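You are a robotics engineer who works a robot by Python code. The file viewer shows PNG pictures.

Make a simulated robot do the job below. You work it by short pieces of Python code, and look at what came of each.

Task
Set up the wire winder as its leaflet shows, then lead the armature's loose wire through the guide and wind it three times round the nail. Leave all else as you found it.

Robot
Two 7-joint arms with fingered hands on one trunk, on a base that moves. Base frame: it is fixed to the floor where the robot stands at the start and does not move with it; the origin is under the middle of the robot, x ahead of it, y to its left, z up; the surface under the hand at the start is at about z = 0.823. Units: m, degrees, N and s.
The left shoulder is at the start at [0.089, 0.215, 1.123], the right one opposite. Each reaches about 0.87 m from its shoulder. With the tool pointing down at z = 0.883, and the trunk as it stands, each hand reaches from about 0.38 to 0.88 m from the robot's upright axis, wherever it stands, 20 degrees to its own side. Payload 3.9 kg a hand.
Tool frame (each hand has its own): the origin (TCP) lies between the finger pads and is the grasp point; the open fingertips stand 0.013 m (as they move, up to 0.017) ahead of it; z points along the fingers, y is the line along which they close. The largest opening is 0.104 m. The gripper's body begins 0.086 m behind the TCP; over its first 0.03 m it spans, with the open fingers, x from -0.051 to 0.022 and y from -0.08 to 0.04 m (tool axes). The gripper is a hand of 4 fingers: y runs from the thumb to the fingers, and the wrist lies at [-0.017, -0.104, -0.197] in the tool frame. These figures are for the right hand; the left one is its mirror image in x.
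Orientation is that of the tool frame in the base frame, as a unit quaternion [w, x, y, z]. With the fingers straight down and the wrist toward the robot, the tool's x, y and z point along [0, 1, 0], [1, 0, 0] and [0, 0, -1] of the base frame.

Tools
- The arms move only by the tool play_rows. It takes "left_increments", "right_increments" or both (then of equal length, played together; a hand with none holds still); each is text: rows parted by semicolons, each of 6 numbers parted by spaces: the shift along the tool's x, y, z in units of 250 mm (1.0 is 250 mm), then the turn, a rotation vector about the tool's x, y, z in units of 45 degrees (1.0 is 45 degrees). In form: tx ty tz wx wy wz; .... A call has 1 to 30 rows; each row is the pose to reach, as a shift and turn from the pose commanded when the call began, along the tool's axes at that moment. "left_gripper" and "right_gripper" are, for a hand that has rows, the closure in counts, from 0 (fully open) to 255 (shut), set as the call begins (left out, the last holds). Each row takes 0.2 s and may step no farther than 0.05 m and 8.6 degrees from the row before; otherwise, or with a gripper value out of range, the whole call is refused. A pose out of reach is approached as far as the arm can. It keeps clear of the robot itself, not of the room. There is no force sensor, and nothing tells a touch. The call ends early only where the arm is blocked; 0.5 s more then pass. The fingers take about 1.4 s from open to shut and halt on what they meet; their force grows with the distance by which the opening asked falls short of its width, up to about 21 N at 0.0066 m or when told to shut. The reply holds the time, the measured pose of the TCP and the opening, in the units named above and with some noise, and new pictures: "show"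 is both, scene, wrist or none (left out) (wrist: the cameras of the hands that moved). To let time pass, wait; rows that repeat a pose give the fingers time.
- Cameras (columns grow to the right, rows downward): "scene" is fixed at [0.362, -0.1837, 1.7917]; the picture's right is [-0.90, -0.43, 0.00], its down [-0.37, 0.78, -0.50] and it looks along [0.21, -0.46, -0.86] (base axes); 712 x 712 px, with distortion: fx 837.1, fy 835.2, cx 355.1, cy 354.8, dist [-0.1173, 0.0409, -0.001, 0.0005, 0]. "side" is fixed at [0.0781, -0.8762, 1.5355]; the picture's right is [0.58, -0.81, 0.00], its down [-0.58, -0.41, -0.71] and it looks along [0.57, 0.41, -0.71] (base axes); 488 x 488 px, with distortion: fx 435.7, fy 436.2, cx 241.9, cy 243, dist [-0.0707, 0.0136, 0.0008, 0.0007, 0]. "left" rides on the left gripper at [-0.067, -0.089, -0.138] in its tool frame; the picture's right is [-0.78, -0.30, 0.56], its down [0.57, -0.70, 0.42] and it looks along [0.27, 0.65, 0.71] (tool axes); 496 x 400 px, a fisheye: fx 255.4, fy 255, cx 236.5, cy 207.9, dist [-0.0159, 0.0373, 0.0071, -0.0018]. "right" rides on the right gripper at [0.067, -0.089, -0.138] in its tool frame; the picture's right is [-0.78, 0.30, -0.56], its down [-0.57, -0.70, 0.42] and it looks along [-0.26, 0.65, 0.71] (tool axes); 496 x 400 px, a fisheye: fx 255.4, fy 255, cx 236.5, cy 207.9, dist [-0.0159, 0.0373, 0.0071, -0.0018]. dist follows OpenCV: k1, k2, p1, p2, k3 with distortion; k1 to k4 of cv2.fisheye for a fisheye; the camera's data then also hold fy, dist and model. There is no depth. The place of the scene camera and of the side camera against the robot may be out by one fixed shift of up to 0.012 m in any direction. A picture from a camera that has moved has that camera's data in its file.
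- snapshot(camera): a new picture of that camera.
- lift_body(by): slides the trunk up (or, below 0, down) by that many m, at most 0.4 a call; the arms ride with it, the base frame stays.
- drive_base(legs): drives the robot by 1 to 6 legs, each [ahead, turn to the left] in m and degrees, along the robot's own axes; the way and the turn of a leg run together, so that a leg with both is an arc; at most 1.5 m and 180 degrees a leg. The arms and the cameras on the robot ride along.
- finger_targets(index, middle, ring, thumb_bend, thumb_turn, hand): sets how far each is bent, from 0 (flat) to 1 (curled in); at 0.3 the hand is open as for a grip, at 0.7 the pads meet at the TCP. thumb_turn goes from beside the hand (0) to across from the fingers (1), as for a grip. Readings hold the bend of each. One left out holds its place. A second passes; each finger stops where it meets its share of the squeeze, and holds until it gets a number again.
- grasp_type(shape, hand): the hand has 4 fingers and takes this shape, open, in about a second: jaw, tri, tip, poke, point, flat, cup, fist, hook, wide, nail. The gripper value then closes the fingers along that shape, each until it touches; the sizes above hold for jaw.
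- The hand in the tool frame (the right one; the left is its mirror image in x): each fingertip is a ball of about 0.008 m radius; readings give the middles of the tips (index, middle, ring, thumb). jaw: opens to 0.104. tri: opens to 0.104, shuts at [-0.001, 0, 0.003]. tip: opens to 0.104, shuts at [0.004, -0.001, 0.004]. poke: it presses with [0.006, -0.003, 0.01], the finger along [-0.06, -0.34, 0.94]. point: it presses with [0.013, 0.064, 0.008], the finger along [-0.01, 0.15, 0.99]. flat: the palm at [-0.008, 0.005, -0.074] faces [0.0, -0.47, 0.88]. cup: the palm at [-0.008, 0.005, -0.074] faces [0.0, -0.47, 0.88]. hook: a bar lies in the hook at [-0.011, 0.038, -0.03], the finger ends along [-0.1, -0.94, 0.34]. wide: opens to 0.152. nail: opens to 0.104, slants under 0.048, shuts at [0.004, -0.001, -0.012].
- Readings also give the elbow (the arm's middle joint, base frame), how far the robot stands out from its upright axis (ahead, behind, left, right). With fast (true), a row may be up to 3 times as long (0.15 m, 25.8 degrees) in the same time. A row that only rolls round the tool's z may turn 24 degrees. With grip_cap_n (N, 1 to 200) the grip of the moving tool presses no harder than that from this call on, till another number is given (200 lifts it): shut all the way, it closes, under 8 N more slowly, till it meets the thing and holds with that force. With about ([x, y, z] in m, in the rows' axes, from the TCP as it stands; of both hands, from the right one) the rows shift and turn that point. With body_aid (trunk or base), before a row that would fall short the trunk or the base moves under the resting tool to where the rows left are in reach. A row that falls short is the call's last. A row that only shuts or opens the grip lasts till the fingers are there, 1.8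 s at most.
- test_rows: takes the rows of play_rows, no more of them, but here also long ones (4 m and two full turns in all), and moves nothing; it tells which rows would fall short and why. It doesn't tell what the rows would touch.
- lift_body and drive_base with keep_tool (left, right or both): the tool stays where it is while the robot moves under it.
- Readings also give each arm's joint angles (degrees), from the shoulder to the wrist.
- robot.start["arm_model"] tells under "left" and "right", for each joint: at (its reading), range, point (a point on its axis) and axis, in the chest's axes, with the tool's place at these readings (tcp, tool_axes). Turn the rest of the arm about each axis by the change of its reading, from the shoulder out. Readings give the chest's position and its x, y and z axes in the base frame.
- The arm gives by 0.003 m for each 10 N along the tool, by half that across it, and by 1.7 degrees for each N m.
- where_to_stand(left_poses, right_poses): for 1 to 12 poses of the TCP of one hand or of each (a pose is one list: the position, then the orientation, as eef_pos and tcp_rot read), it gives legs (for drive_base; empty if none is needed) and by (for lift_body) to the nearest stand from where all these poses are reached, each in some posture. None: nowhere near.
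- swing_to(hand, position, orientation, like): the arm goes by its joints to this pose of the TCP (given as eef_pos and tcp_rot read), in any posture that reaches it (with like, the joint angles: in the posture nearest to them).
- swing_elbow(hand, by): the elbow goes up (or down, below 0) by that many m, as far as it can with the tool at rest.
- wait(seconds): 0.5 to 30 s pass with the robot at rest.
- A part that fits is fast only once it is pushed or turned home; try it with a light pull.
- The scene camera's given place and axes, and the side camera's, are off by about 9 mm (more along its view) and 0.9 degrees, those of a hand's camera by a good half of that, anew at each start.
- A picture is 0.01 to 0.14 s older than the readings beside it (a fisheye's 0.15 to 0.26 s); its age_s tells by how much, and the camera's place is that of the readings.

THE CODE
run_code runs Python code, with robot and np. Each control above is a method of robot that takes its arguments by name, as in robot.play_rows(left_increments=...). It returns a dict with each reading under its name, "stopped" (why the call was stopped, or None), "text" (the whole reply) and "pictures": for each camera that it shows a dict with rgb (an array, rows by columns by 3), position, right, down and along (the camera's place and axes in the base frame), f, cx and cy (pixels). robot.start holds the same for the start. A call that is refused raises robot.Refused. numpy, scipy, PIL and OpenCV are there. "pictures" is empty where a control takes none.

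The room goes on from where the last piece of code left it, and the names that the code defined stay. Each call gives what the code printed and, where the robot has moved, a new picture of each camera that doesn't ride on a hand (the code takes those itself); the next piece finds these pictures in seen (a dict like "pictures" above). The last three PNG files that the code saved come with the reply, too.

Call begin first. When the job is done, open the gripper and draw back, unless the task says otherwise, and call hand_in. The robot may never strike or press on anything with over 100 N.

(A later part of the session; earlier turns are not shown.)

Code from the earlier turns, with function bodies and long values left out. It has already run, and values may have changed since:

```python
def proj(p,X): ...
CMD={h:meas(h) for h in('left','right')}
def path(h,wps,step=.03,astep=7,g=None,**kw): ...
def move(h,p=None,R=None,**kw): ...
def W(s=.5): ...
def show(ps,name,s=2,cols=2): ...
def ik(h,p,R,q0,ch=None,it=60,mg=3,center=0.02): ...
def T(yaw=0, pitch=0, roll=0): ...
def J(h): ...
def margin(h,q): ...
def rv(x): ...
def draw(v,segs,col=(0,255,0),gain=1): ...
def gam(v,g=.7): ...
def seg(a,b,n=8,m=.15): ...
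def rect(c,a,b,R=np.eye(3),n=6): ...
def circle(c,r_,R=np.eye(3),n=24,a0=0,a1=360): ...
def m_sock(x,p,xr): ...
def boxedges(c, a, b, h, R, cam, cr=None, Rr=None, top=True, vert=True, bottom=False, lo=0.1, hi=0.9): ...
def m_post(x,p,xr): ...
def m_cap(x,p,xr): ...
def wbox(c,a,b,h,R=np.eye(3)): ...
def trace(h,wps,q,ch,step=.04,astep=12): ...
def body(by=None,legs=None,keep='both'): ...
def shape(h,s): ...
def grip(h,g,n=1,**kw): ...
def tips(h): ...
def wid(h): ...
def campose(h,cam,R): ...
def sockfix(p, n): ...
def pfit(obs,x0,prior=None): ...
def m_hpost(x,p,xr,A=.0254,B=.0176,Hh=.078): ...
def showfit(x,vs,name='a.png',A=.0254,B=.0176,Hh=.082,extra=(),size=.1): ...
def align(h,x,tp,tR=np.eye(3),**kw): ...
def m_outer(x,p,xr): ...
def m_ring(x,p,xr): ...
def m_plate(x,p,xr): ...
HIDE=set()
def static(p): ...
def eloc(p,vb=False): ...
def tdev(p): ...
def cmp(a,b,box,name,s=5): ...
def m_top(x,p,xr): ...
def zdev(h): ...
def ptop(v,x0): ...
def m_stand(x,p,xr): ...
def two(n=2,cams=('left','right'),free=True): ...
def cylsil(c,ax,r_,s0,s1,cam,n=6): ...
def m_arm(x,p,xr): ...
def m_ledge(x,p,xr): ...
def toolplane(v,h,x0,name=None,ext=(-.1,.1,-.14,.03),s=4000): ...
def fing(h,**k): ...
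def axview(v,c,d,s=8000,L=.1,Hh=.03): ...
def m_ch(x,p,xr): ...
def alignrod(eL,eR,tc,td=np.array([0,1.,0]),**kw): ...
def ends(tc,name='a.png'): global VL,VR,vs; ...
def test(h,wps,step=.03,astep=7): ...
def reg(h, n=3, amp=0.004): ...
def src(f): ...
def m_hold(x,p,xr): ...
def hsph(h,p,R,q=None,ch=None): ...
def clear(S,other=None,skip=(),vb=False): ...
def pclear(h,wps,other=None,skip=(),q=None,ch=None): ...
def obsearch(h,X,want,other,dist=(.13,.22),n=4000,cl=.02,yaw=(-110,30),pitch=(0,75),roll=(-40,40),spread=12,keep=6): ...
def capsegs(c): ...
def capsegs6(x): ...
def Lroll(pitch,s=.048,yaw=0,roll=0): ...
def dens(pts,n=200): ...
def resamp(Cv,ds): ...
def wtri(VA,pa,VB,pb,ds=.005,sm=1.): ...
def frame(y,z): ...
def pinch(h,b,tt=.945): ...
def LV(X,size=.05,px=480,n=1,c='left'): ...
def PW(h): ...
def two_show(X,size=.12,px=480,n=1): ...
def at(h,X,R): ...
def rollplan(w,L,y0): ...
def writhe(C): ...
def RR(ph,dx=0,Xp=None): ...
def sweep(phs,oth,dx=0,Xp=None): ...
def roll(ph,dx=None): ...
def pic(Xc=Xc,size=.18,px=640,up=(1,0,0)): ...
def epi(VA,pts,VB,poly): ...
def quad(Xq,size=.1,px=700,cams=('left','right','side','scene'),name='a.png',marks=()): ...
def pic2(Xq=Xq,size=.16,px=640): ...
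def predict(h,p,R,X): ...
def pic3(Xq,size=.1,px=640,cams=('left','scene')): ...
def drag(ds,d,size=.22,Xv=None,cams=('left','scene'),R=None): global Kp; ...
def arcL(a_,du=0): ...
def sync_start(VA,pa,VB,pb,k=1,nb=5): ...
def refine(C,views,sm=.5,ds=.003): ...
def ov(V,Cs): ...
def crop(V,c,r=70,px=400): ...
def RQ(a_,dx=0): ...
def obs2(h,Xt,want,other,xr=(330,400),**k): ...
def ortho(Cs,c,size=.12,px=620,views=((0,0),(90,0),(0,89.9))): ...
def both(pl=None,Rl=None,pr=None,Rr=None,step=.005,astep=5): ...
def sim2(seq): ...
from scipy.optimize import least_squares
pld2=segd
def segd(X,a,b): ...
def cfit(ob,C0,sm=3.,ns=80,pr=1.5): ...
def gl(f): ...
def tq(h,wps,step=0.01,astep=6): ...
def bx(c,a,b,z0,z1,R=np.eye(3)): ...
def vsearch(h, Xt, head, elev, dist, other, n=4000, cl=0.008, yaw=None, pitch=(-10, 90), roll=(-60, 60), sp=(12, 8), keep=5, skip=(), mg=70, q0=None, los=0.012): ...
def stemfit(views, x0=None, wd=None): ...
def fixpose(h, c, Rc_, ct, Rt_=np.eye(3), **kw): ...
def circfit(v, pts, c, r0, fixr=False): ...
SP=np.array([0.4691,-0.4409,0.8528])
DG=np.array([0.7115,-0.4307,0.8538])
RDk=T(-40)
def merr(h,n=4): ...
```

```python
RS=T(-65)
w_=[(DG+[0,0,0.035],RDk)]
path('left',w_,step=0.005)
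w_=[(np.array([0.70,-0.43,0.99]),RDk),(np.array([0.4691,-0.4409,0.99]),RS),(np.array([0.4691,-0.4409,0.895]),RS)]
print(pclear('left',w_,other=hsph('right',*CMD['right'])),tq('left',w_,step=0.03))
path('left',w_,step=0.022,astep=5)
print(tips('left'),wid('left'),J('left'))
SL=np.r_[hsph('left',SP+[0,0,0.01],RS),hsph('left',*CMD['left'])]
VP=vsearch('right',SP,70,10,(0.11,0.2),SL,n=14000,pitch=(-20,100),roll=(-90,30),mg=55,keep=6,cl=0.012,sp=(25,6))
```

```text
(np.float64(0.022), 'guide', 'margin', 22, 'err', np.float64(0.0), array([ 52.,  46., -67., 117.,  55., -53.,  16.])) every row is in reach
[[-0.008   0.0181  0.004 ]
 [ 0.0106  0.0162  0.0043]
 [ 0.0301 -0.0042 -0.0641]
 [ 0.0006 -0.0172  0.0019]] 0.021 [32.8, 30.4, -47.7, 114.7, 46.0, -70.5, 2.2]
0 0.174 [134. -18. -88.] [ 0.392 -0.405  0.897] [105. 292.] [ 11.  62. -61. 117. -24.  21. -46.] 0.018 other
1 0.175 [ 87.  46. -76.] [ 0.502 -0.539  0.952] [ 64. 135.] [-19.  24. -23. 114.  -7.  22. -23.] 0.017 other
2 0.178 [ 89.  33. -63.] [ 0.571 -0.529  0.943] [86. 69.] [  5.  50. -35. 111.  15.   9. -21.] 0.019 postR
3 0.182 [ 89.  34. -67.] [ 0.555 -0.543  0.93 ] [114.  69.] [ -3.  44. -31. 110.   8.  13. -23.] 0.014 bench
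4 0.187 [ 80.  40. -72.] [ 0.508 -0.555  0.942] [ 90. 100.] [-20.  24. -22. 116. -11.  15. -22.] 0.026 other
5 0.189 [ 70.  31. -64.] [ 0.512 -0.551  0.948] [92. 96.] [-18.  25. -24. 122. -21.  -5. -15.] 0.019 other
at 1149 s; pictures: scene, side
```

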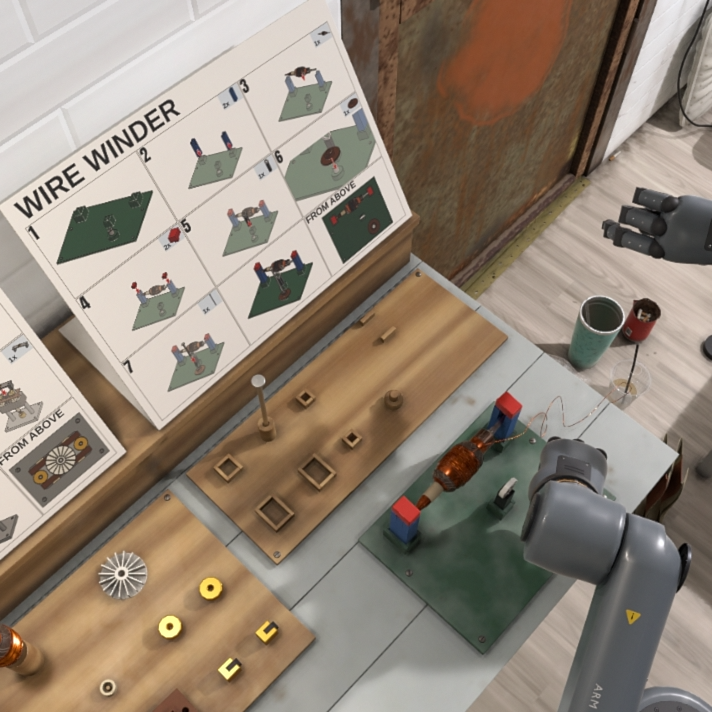

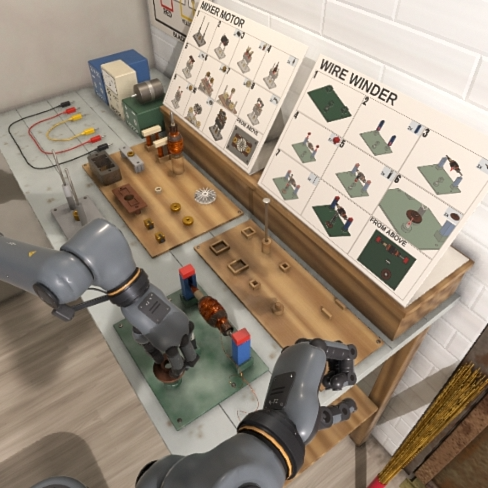

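```python
pv,Rv=VP[4]
w_=[(pv+[0.01,-0.07,0.06],Rv),(pv,Rv)]
print(pclear('right',w_,other=SL),tq('right',w_,step=0.03))
if 'every' in tq('right',w_,step=0.03): path('right',w_,step=0.025)
W(0.5)
Vq=quad(SP+[0,0,0.015],size=0.09,px=800,cams=('left','right'))
```

```text
(np.float64(0.026), 'other', 'margin', 18, 'err', np.float64(0.0), array([-20.,  22., -20., 114., -20.,  17., -14.])) every row is in reach
at 1152 s; pictures: scene, side, a.png
```

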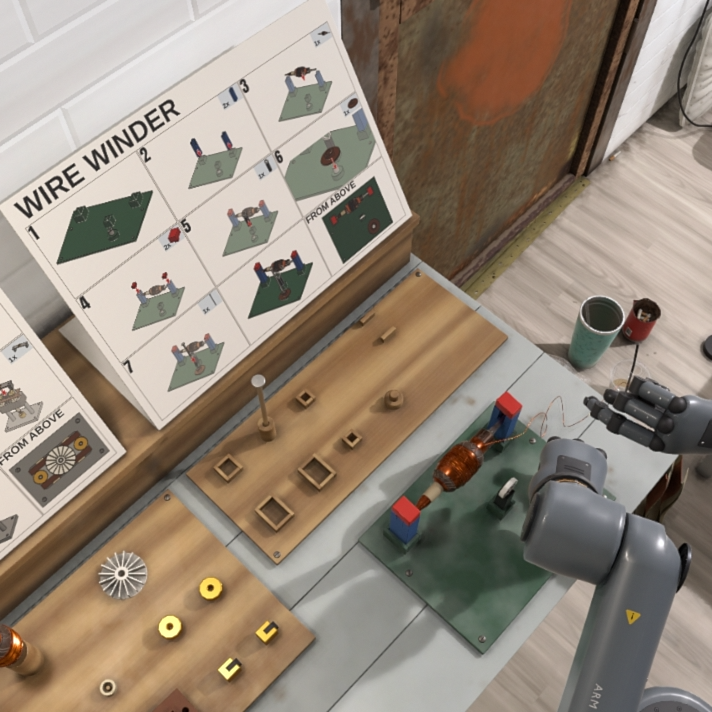

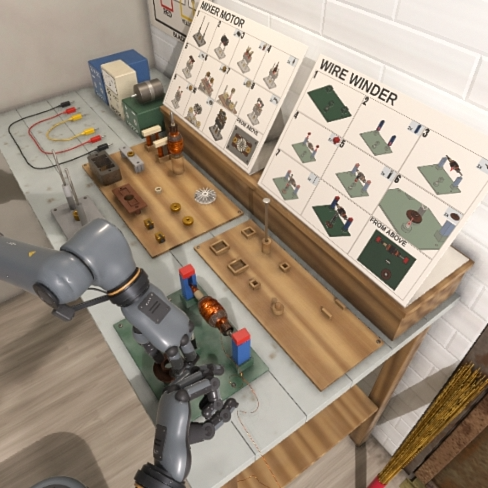

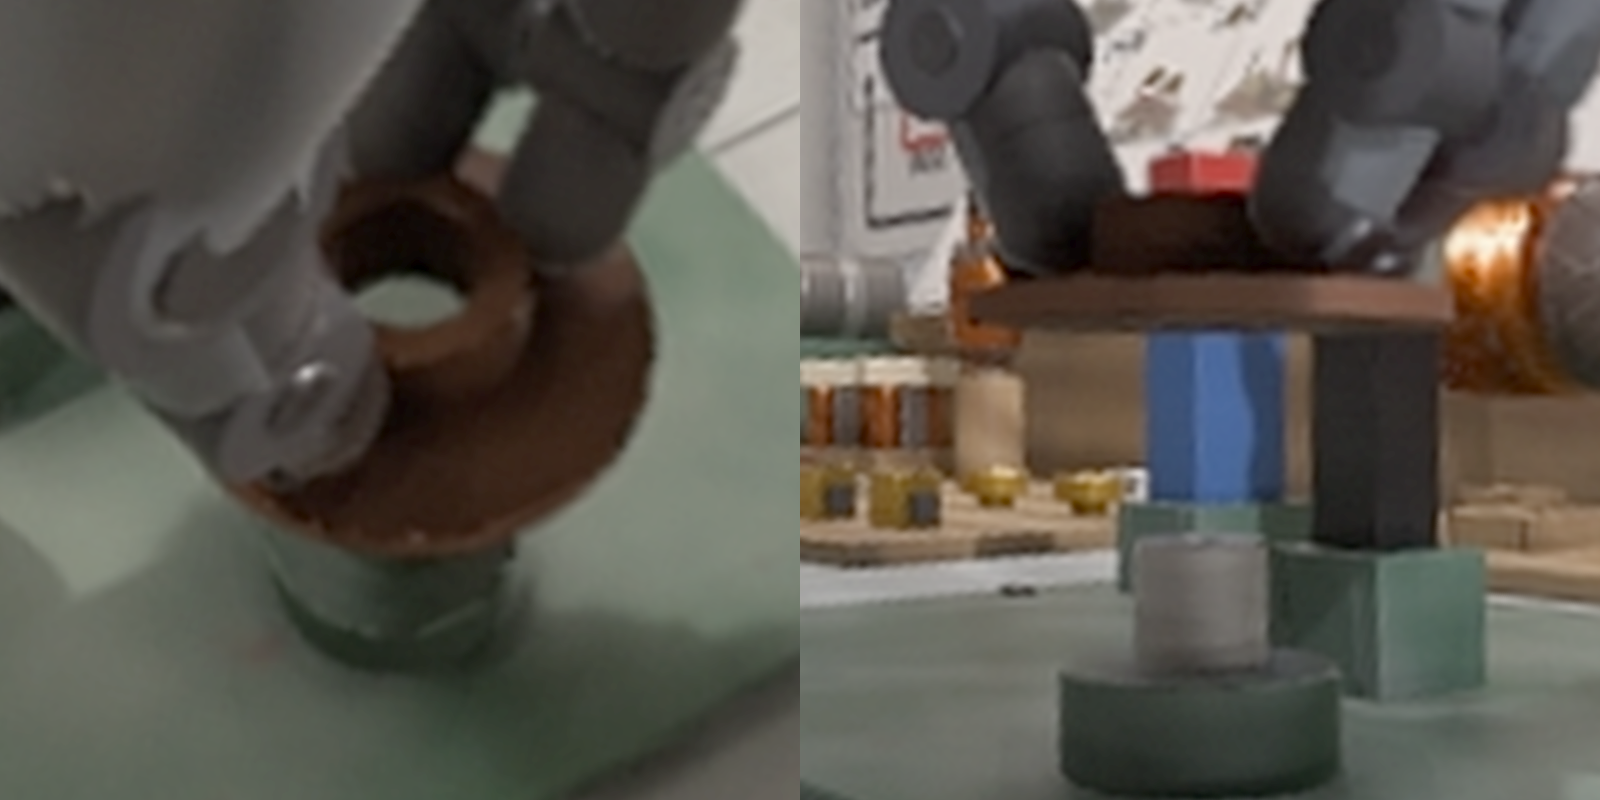

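```python
def hullpts(v,c,R,r_,z0,z1):
    P=np.array([c+R@np.array([r_*np.cos(a),r_*np.sin(a),zz]) for zz in (z0,z1) for a in np.linspace(0,2*np.pi,120,endpoint=False)])
    Q=np.array(proj(v,P))
    from scipy.spatial import ConvexHull
    hh=ConvexHull(Q).vertices
    return Q[np.r_[hh,hh[0]]]
def circ2(v,c,R,r_,z0):
    P=np.array([c+R@np.array([r_*np.cos(a),r_*np.sin(a),z0]) for a in np.linspace(0,2*np.pi,121)])
    return np.array(proj(v,P))
I3=np.eye(3)
def discfit(data,z0=26):
    def res(x):
        c=SP+x[:3]*1e-3;R=rv(np.array([x[3],x[4],0]));r=[]
        for i,(v,fl,base,tube,hole) in enumerate(data):
            o=x[7+2*i:9+2*i]
            r+=list(pld2(np.array(fl,float)-o,hullpts(v,c,R,x[5]*1e-3,0.0003,0.0037)))
            if base: r+=list(pld2(np.array(base,float)-o,hullpts(v,SP*[1,1,0],I3,x[6]*1e-3,0.827,0.838)))
            if tube: r+=list(pld2(np.array(tube,float)-o,hullpts(v,SP*[1,1,0],I3,0.0074,0.838,0.8528)))
            if hole: r+=list(pld2(np.array(hole,float)-o,circ2(v,c,R,0.008,0.013)))
            r+=list(o*0.1)
        r+=[(x[5]-26.7)*10,(x[6]-16)*10]
        return np.array(r)
    o=least_squares(res,np.r_[0.3,0.2,z0,0.01,0.01,26.7,16,np.ones(2*len(data))*.5],x_scale=np.r_[1,1,1,.02,.02,1,1,np.ones(2*len(data))*5])
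    x=o.x;print(x[:3].round(2),np.degrees(x[3:5]).round(1),x[5:].round(1),np.sqrt(np.mean(o.fun**2)).round(1));return x
xd=discfit([(Vq[0],[(657,340),(647,400),(612,460),(562,505),(500,540),(420,558),(340,550),(280,520),(645,270)],[(282,600),(322,650),(400,670),(470,648),(505,590)],None,[(335,255),(360,212),(410,198),(460,215),(485,265),(465,312),(410,328)]),
(Vq[1],[(172,305),(650,303),(250,329),(400,334),(560,331),(250,282),(590,275)],[(260,700),(260,760),(540,700),(539,760),(400,799)],[(335,560),(335,640),(467,560),(467,640),(400,535)],None)])
```

```text
[-0.03 -1.81 23.87] [-0.4 -1. ] [ 26.6  15.7  -6.9 -10.9   1.    5.6] 2.2
at 1152 s; pictures: none, as the robot has not moved
```

```python
fixpose('left',SP+xd[:3]*1e-3,rv(np.array([xd[3],xd[4],0])),SP+[0,0,0.0035],step=0.004,astep=3)
W(1)
Vq=quad(SP+[0,0,0.003],size=0.07,px=800,cams=('left','right'))
show([gam(v,0.65) for v in Vq],'a.png',s=1,cols=2)
```

```text
at 1155 s; pictures: scene, side, a.png
```

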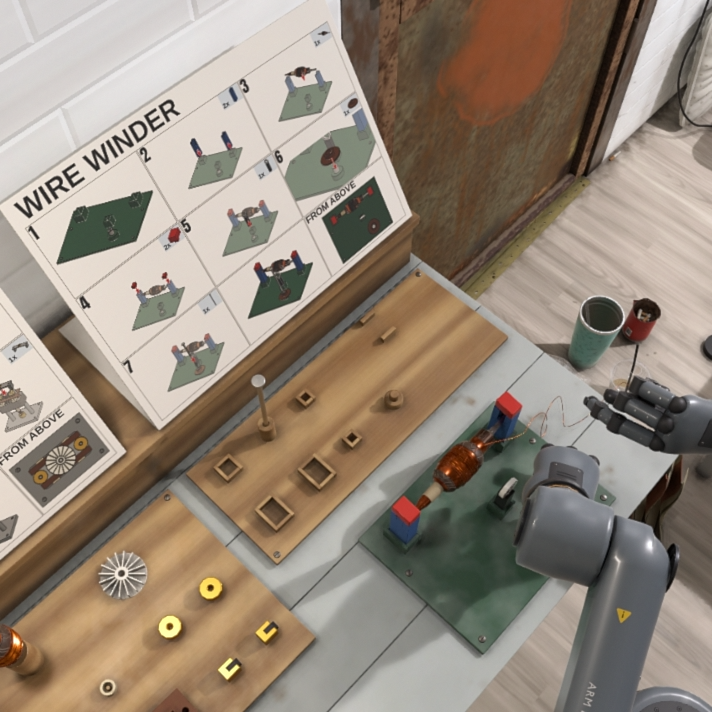

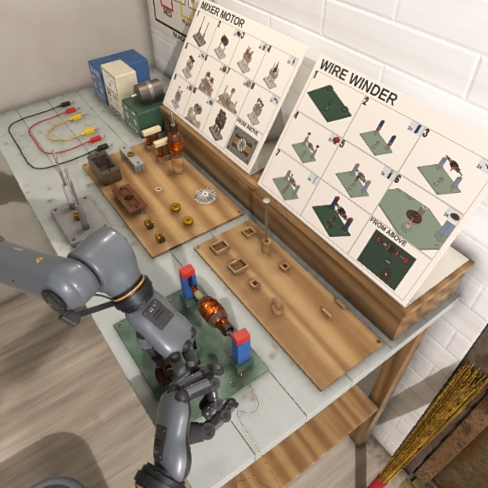

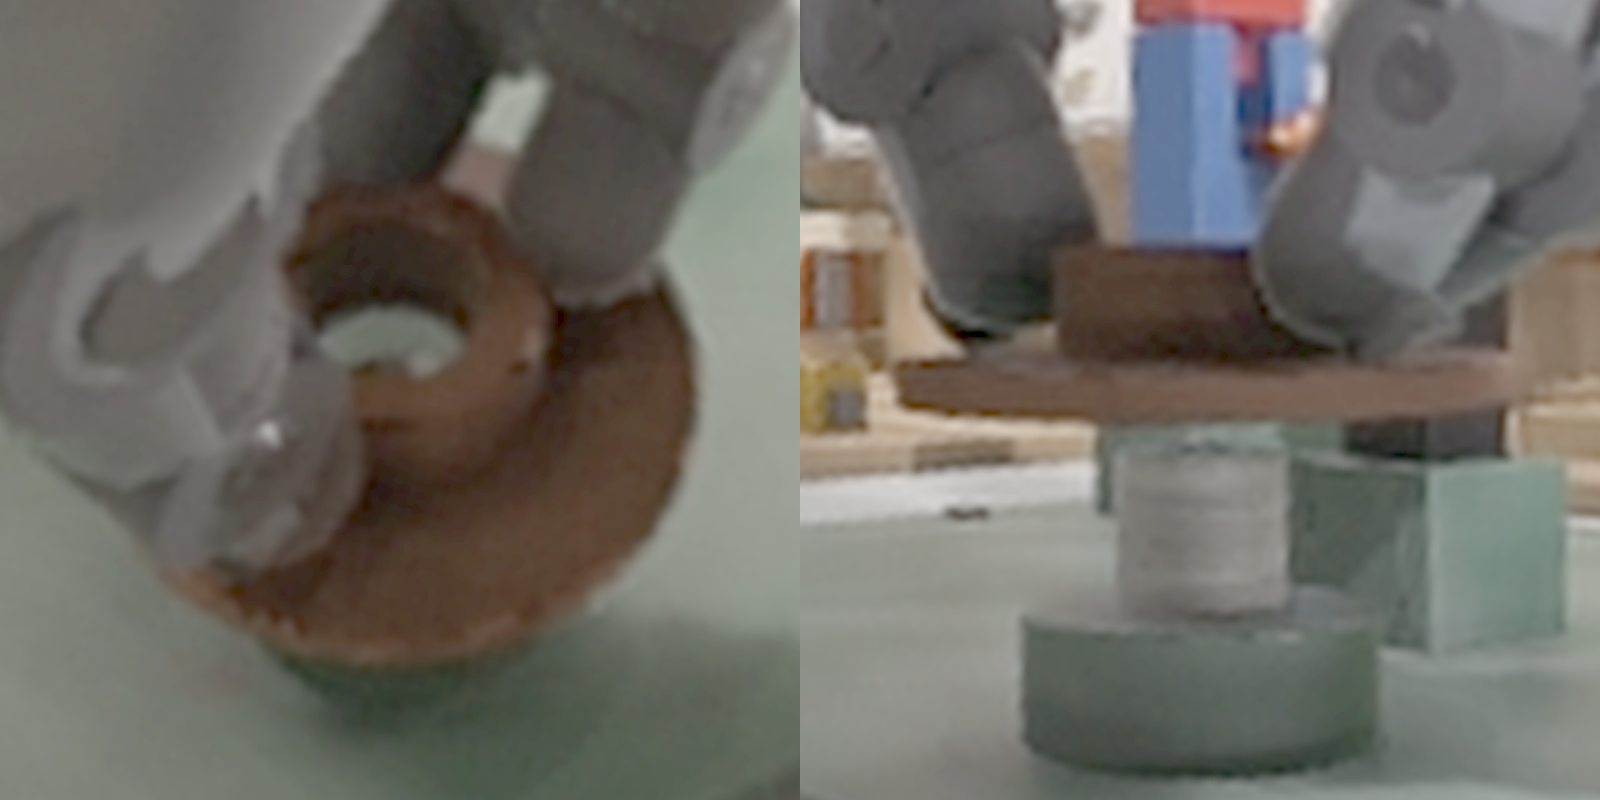

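```python
e0=merr('left',2)
p,R=CMD['left']
path('left',[(p+[0,0,-0.009],R)],step=0.001)
print(e0,merr('left',2))
Vq=quad(SP+[0,0,0.0],size=0.07,px=700,cams=('left','right'))
show([gam(v,0.65) for v in Vq],'a.png',s=1,cols=2)
```

```text
[-1.9 -0.1 -1.5] [ 0.6 -0.2  2.5]
at 1159 s; pictures: scene, side, a.png
```

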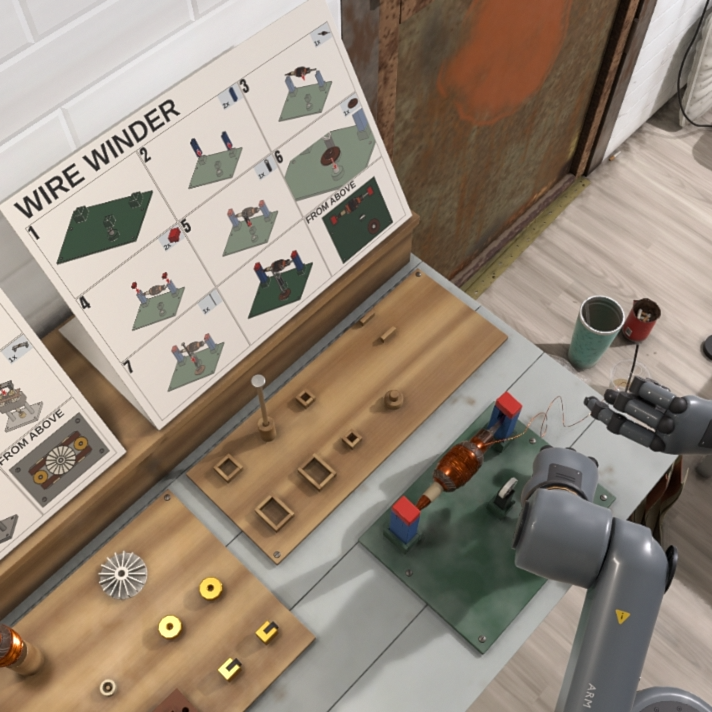

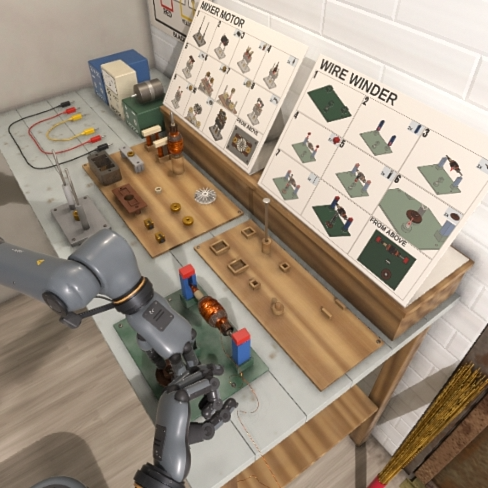

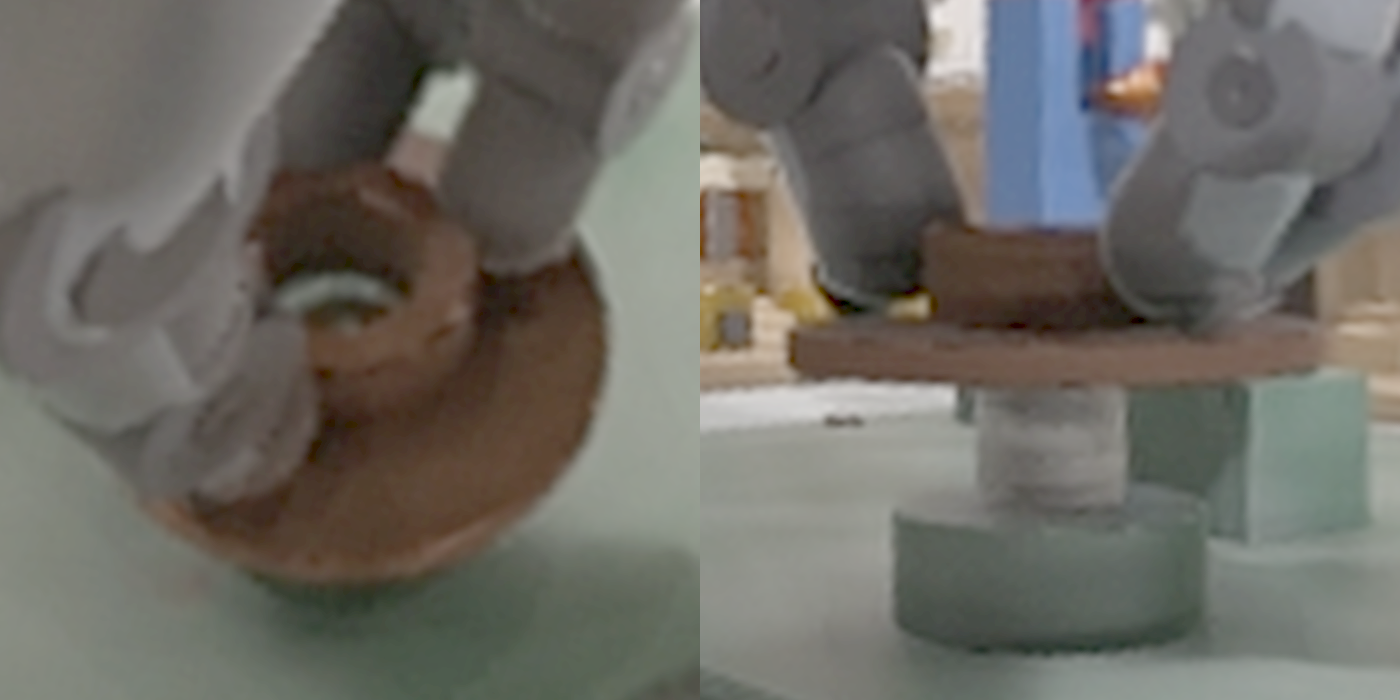

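```python
p,R=CMD['left']
path('left',[(p+[0,0,0.0048],R)],step=0.001)
print(merr('left',2))
va=LV(SP+[0,0,0.003],size=0.035,px=700,n=4,c='left'); vb=LV(SP+[0,0,0.0],size=0.06,px=700,n=4,c='right')
show([gam(va,0.6),gam(vb,0.7)],'a.png',s=1,cols=2)
```

```text
[ 0.6 -0.2 -2.1]
at 1161 s; pictures: scene, side, a.png
```

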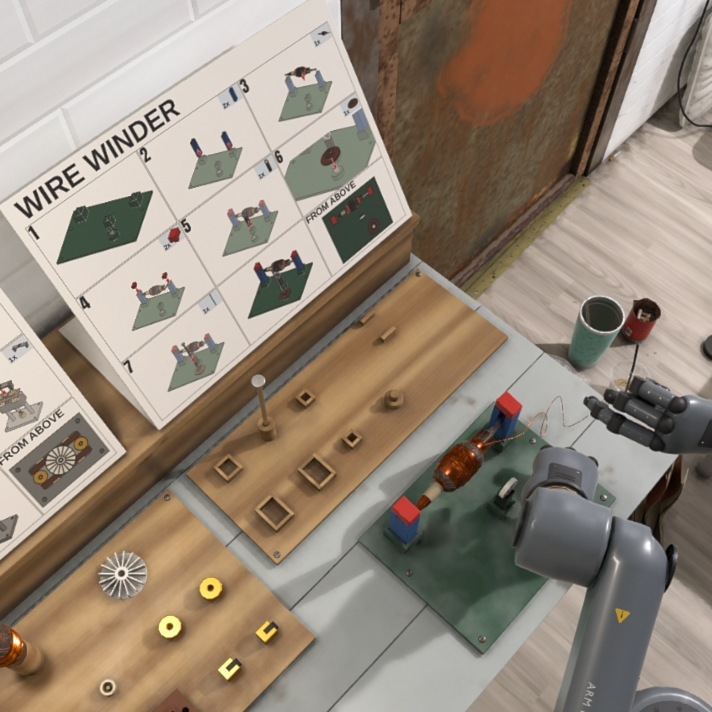

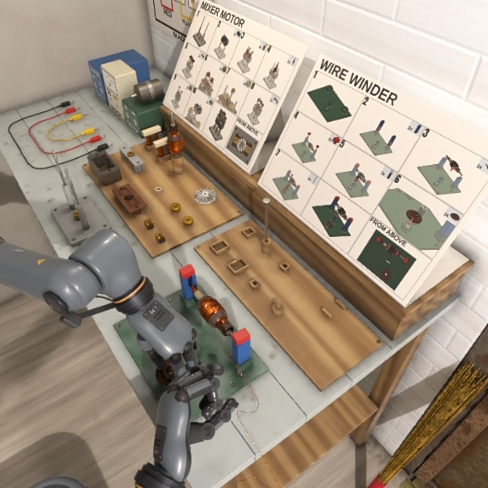

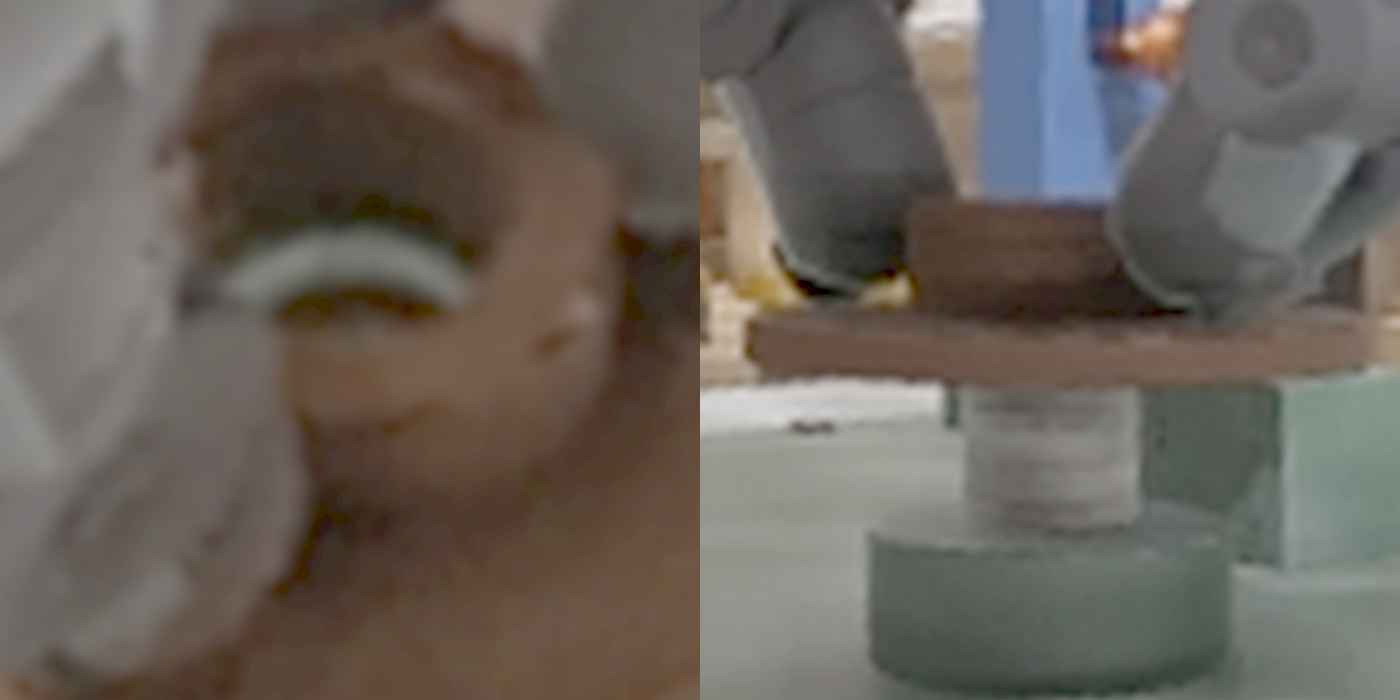

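```python
p,R=CMD['left']
dd=0.0009*np.array([-0.883,0.469,0])+0.0003*np.array([-0.469,-0.883,0])
path('left',[(p+dd+[0,0,0.0005],R),(p+dd+[0,0,-0.0035],R)],step=0.0008)
print(merr('left',2))
va=LV(SP+[0,0,0.003],size=0.035,px=700,n=3,c='left'); vb=LV(SP+[0,0,0.0],size=0.06,px=700,n=3,c='right')
show([gam(va,0.6),gam(vb,0.7)],'a.png',s=1,cols=2)
```

```text
[-0.6 -1.2 -1.3]
at 1163 s; pictures: scene, side, a.png
```

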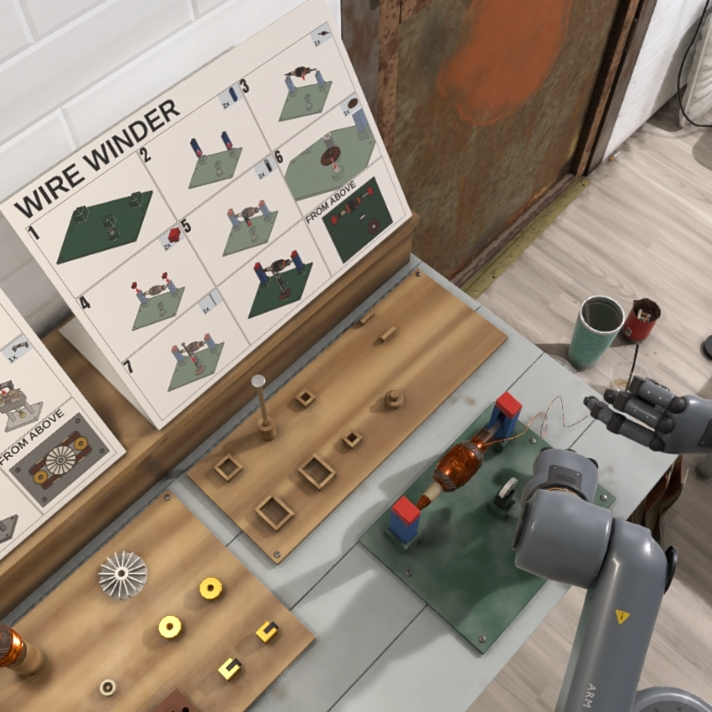

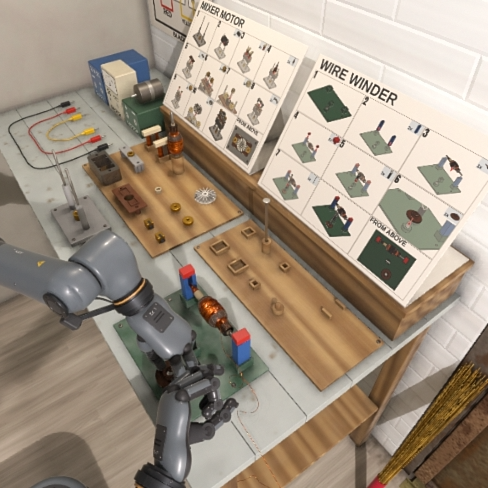

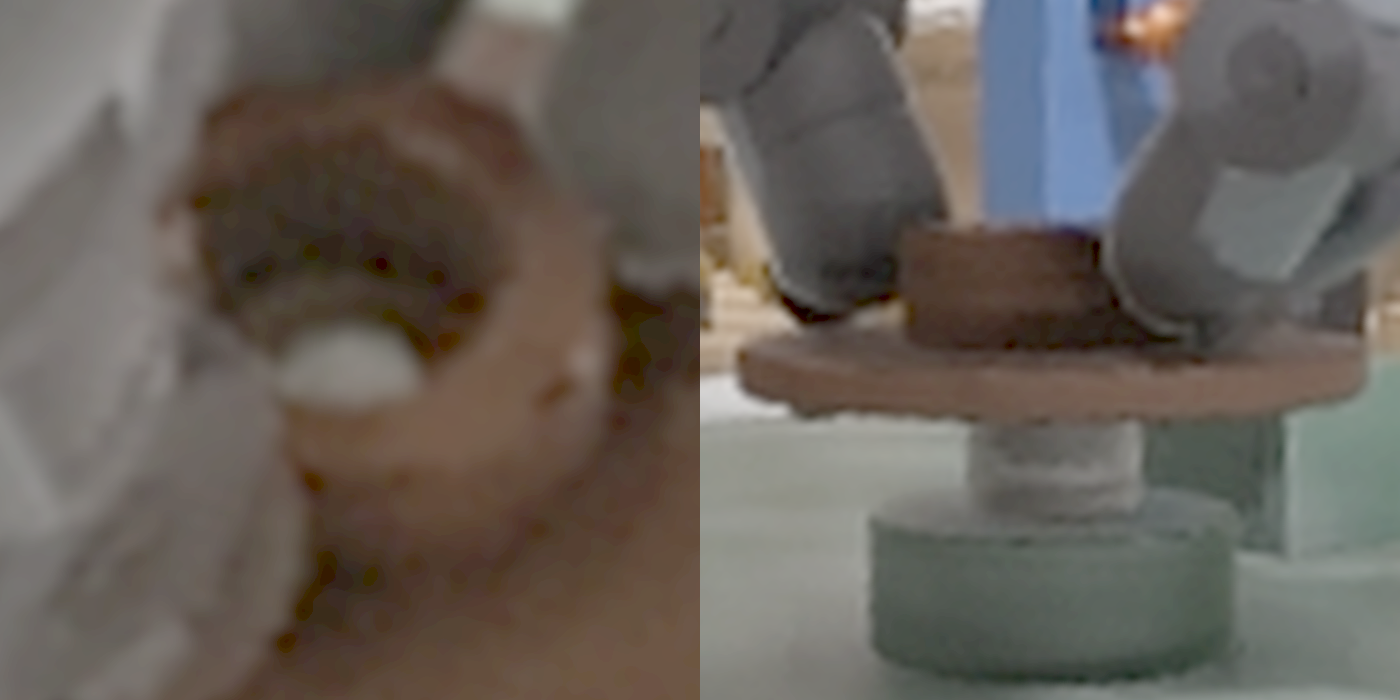

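```python
for dz in (0.005,0.004,0.002,0.002):
    p,R=CMD['left']
    path('left',[(p+[0,0,-dz],R)],step=0.0012)
    e=merr('left',1);print(CMD['left'][0],e)
    if e[2]>1.0: break
va=LV(SP+[0,0,-0.003],size=0.07,px=700,n=3,c='left'); vb=LV(SP+[0,0,-0.005],size=0.07,px=700,n=3,c='right')
show([gam(va,0.6),gam(vb,0.7)],'a.png',s=1,cols=2)
```

```text
[ 0.4685 -0.4391  0.8619] [ 1.4 -0.5 -0.3]
[ 0.4685 -0.4391  0.8579] [-1.4 -1.6 -2.5]
[ 0.4685 -0.4391  0.8559] [-0.4  0.1 -1.6]
[ 0.4685 -0.4391  0.8539] [-0.3  0.   0.3]
at 1169 s; pictures: scene, side, a.png
```

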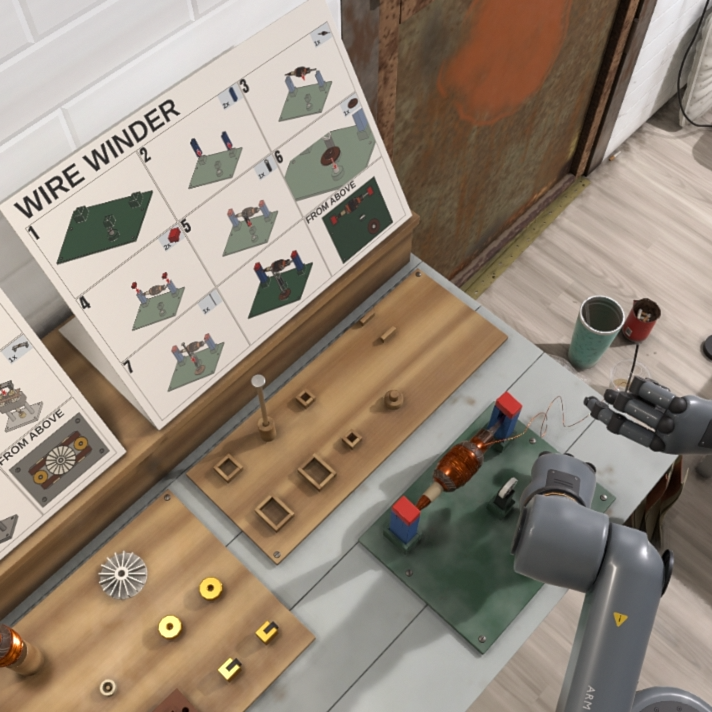

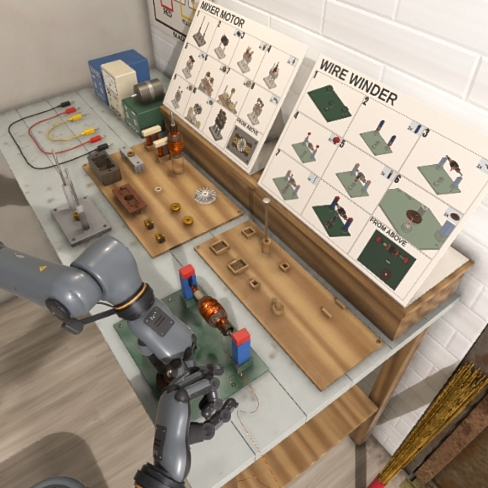

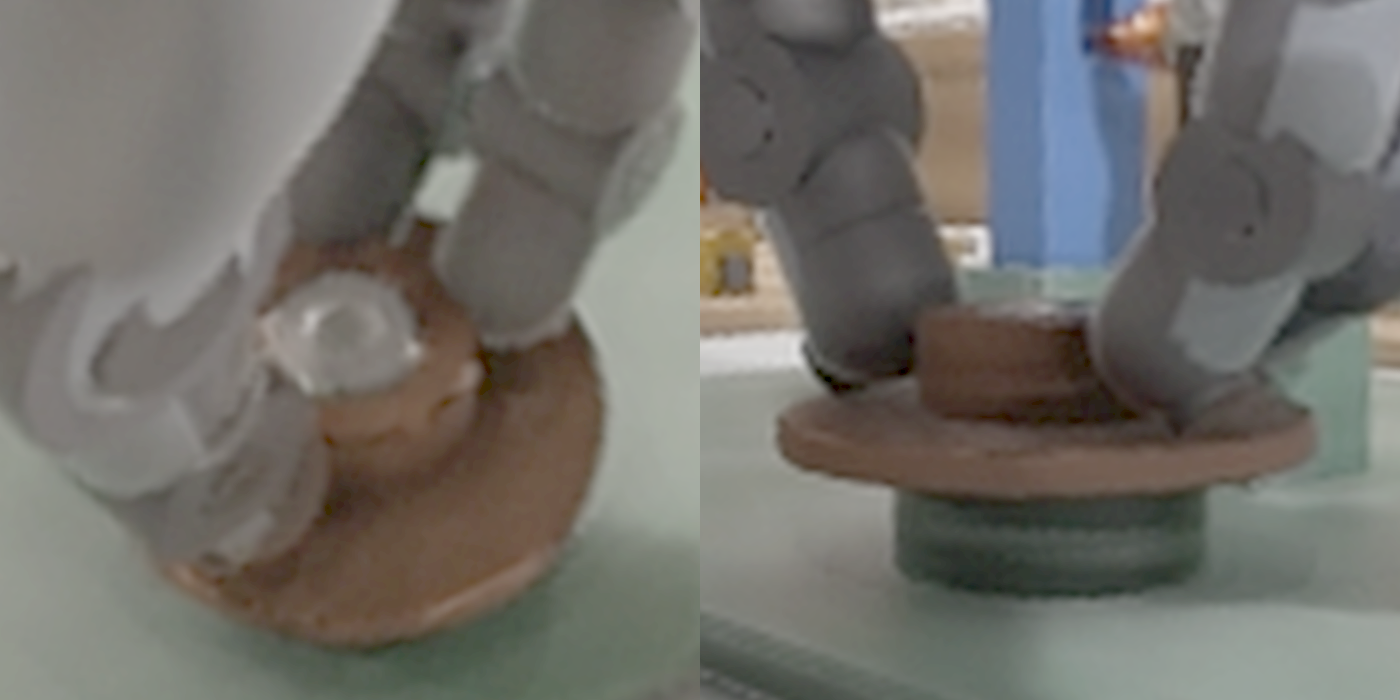

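```python
p,R=CMD['left']
move('left',p+[0,0,0.0015],R)
grip('left',178,n=4)
path('left',[(p+[0,0,0.02],R),(p+[-0.005,0,0.07],R)],step=0.01)
W(0.5)
va=LV(SP+[0,0,-0.003],size=0.07,px=700,n=3,c='left'); vb=LV(SP+[0,0,-0.005],size=0.07,px=700,n=3,c='right')
ims=[]
for v in (va,vb):
    v2=gam(v,0.7);c=SP*[1,1,0]
    r=draw(v2,[circle(c+[0,0,0.851],0.0127,n=48),circle(c+[0,0,0.842],0.0262,n=48),circle(c+[0,0,0.838],0.0262,n=48),circle(c+[0,0,0.827],0.016,n=48)])
    ims.append(r if r is not None else v2)
show(ims,'a.png',s=1,cols=2)
```

```text
at 1174 s; pictures: scene, side, a.png
```

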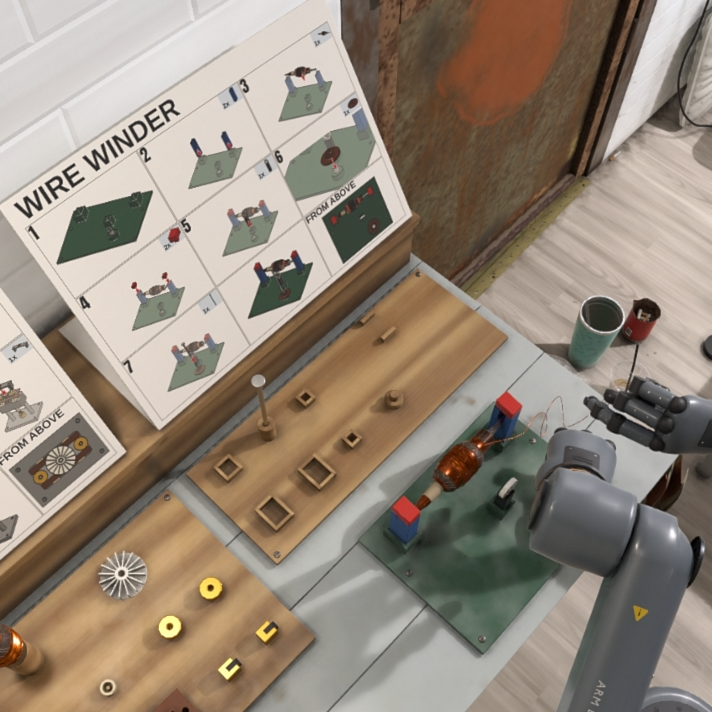

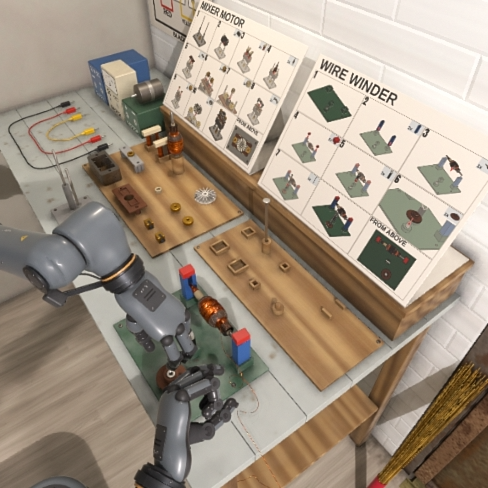

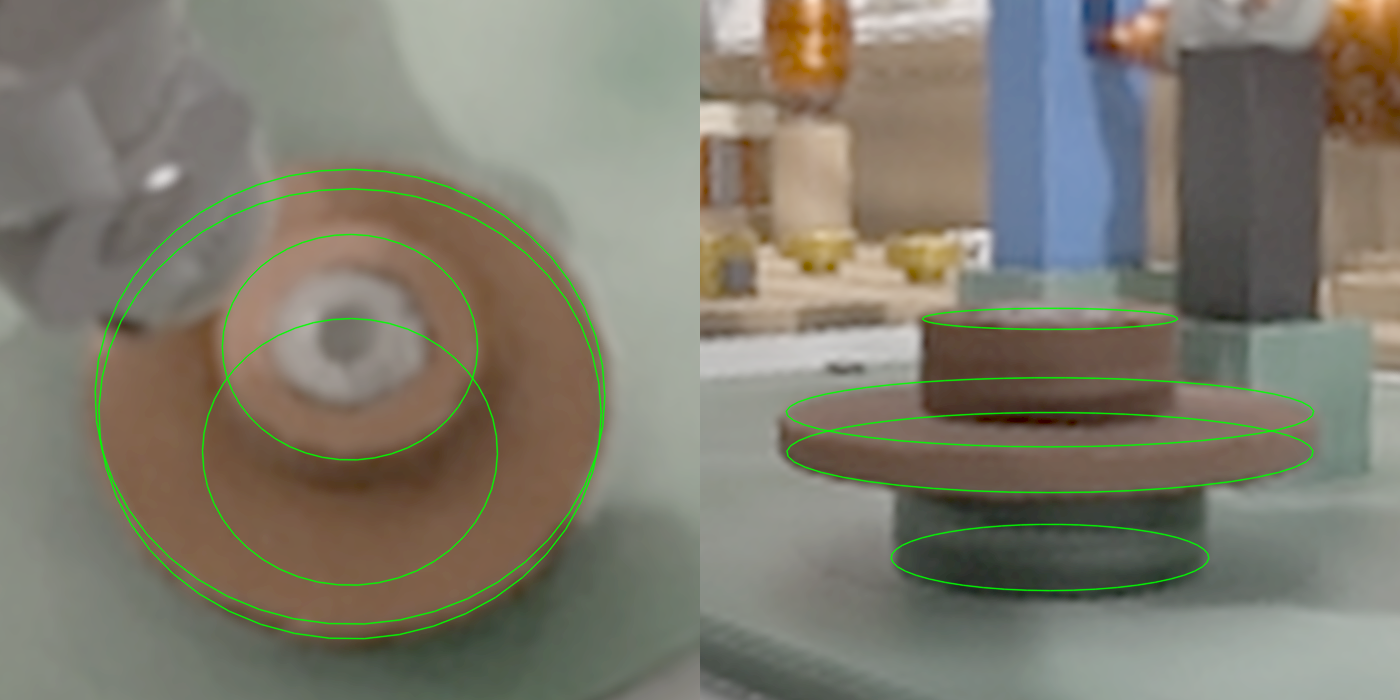

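```python
try: HIDE.add('spin')
except Exception: HIDE.append('spin')
NH=np.array([0.7855,-0.2898,0.9625]); NO=np.array([0.0012,0.0029,0])
for yw in (-20,-40):
    R=T(yw);q0=J('left')
    for P in (NH+[0,0,.05],NH,NH+[-0.03,0,.12],SP+[0,0,.24],SP+[0,0,0.11]):
        q,e=ik('left',P-R@NO,R,q0,it=150);q0=q
        print(yw,np.round(q),round(e*1e3,1),round(margin('left',q)),clear(hsph('left',P,R,q),hsph('right',*CMD['right']),('nail',)))
```

```text
-20 [ 72.  22. -38.  46.  51. -64.   9.] 0.0 44 (np.float64(0.047494168061669145), 'leaf')
-20 [ 69.  21. -42.  43.  51. -58.   9.] 0.0 41 (np.float64(0.02251583183983196), 'leaf')
-20 [ 72.  31. -40.  63.  54. -73.  17.] 0.0 42 (np.float64(0.10846037256773494), 'leaf')
-20 [ 69.  43. -56. 128.  52. -93.  71.] 0.1 16 (np.float64(0.09895028391273566), 'other')
-20 [ 62.  44. -73. 126.  35. -79.  76.] 0.0 18 (np.float64(0.03474713132176056), 'other')
-40 [ 85.  19. -54.  21.  87. -59. -27.] 0.5 19 (np.float64(0.049402114912968226), 'leaf')
-40 [ 83.  17. -58.  17.  91. -55. -31.] 4.0 15 (np.float64(0.024423778691131055), 'leaf')
-40 [ 100.   14. -122.    5.  161.  -65.  -35.] 16.1 3 (np.float64(0.11036831941903405), 'leaf')
-40 [ 114.   -8. -128.    5.  161.  -85.   -8.] 209.3 3 (np.float64(0.09895028391273566), 'other')
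-40 [  97.  -14. -134.    5.  161.  -70.  -11.] 212.5 3 (np.float64(0.0239497210282848), 'other')
at 1174 s; pictures: none, as the robot has not moved
```

```python
RN=T(-18)
grip('left',172,n=2)
w_=[(np.array([0.48,-0.41,1.02]),T(-55)),(np.array([0.70,-0.31,1.05]),T(-25)),(NH-RN@NO+[0,0,0.06],RN),(NH-RN@NO+[0,0,0.04],RN)]
print(pclear('left',w_,other=hsph('right',*CMD['right'])),tq('left',w_,step=0.03))
path('left',w_,step=0.025)
print(merr('left',2),tips('left'))
Vq=quad(NH,size=0.1,px=700,cams=('left','side','right'),marks=[NH+[0,0,0.0145],NH])
```

```text
(np.float64(-0.002), 'nail', 'margin', 19, 'err', np.float64(0.0), array([ 78.,  30., -63.,  49.,  68., -55.,  18.])) every row is in reach
[ 0.5  0.2 -0.6] [[-0.0088  0.0244  0.0038]
 [ 0.011   0.0243  0.0042]
 [ 0.03   -0.0061 -0.0547]
 [-0.0003 -0.0266  0.0029]]
at 1180 s; pictures: scene, side, a.png
```

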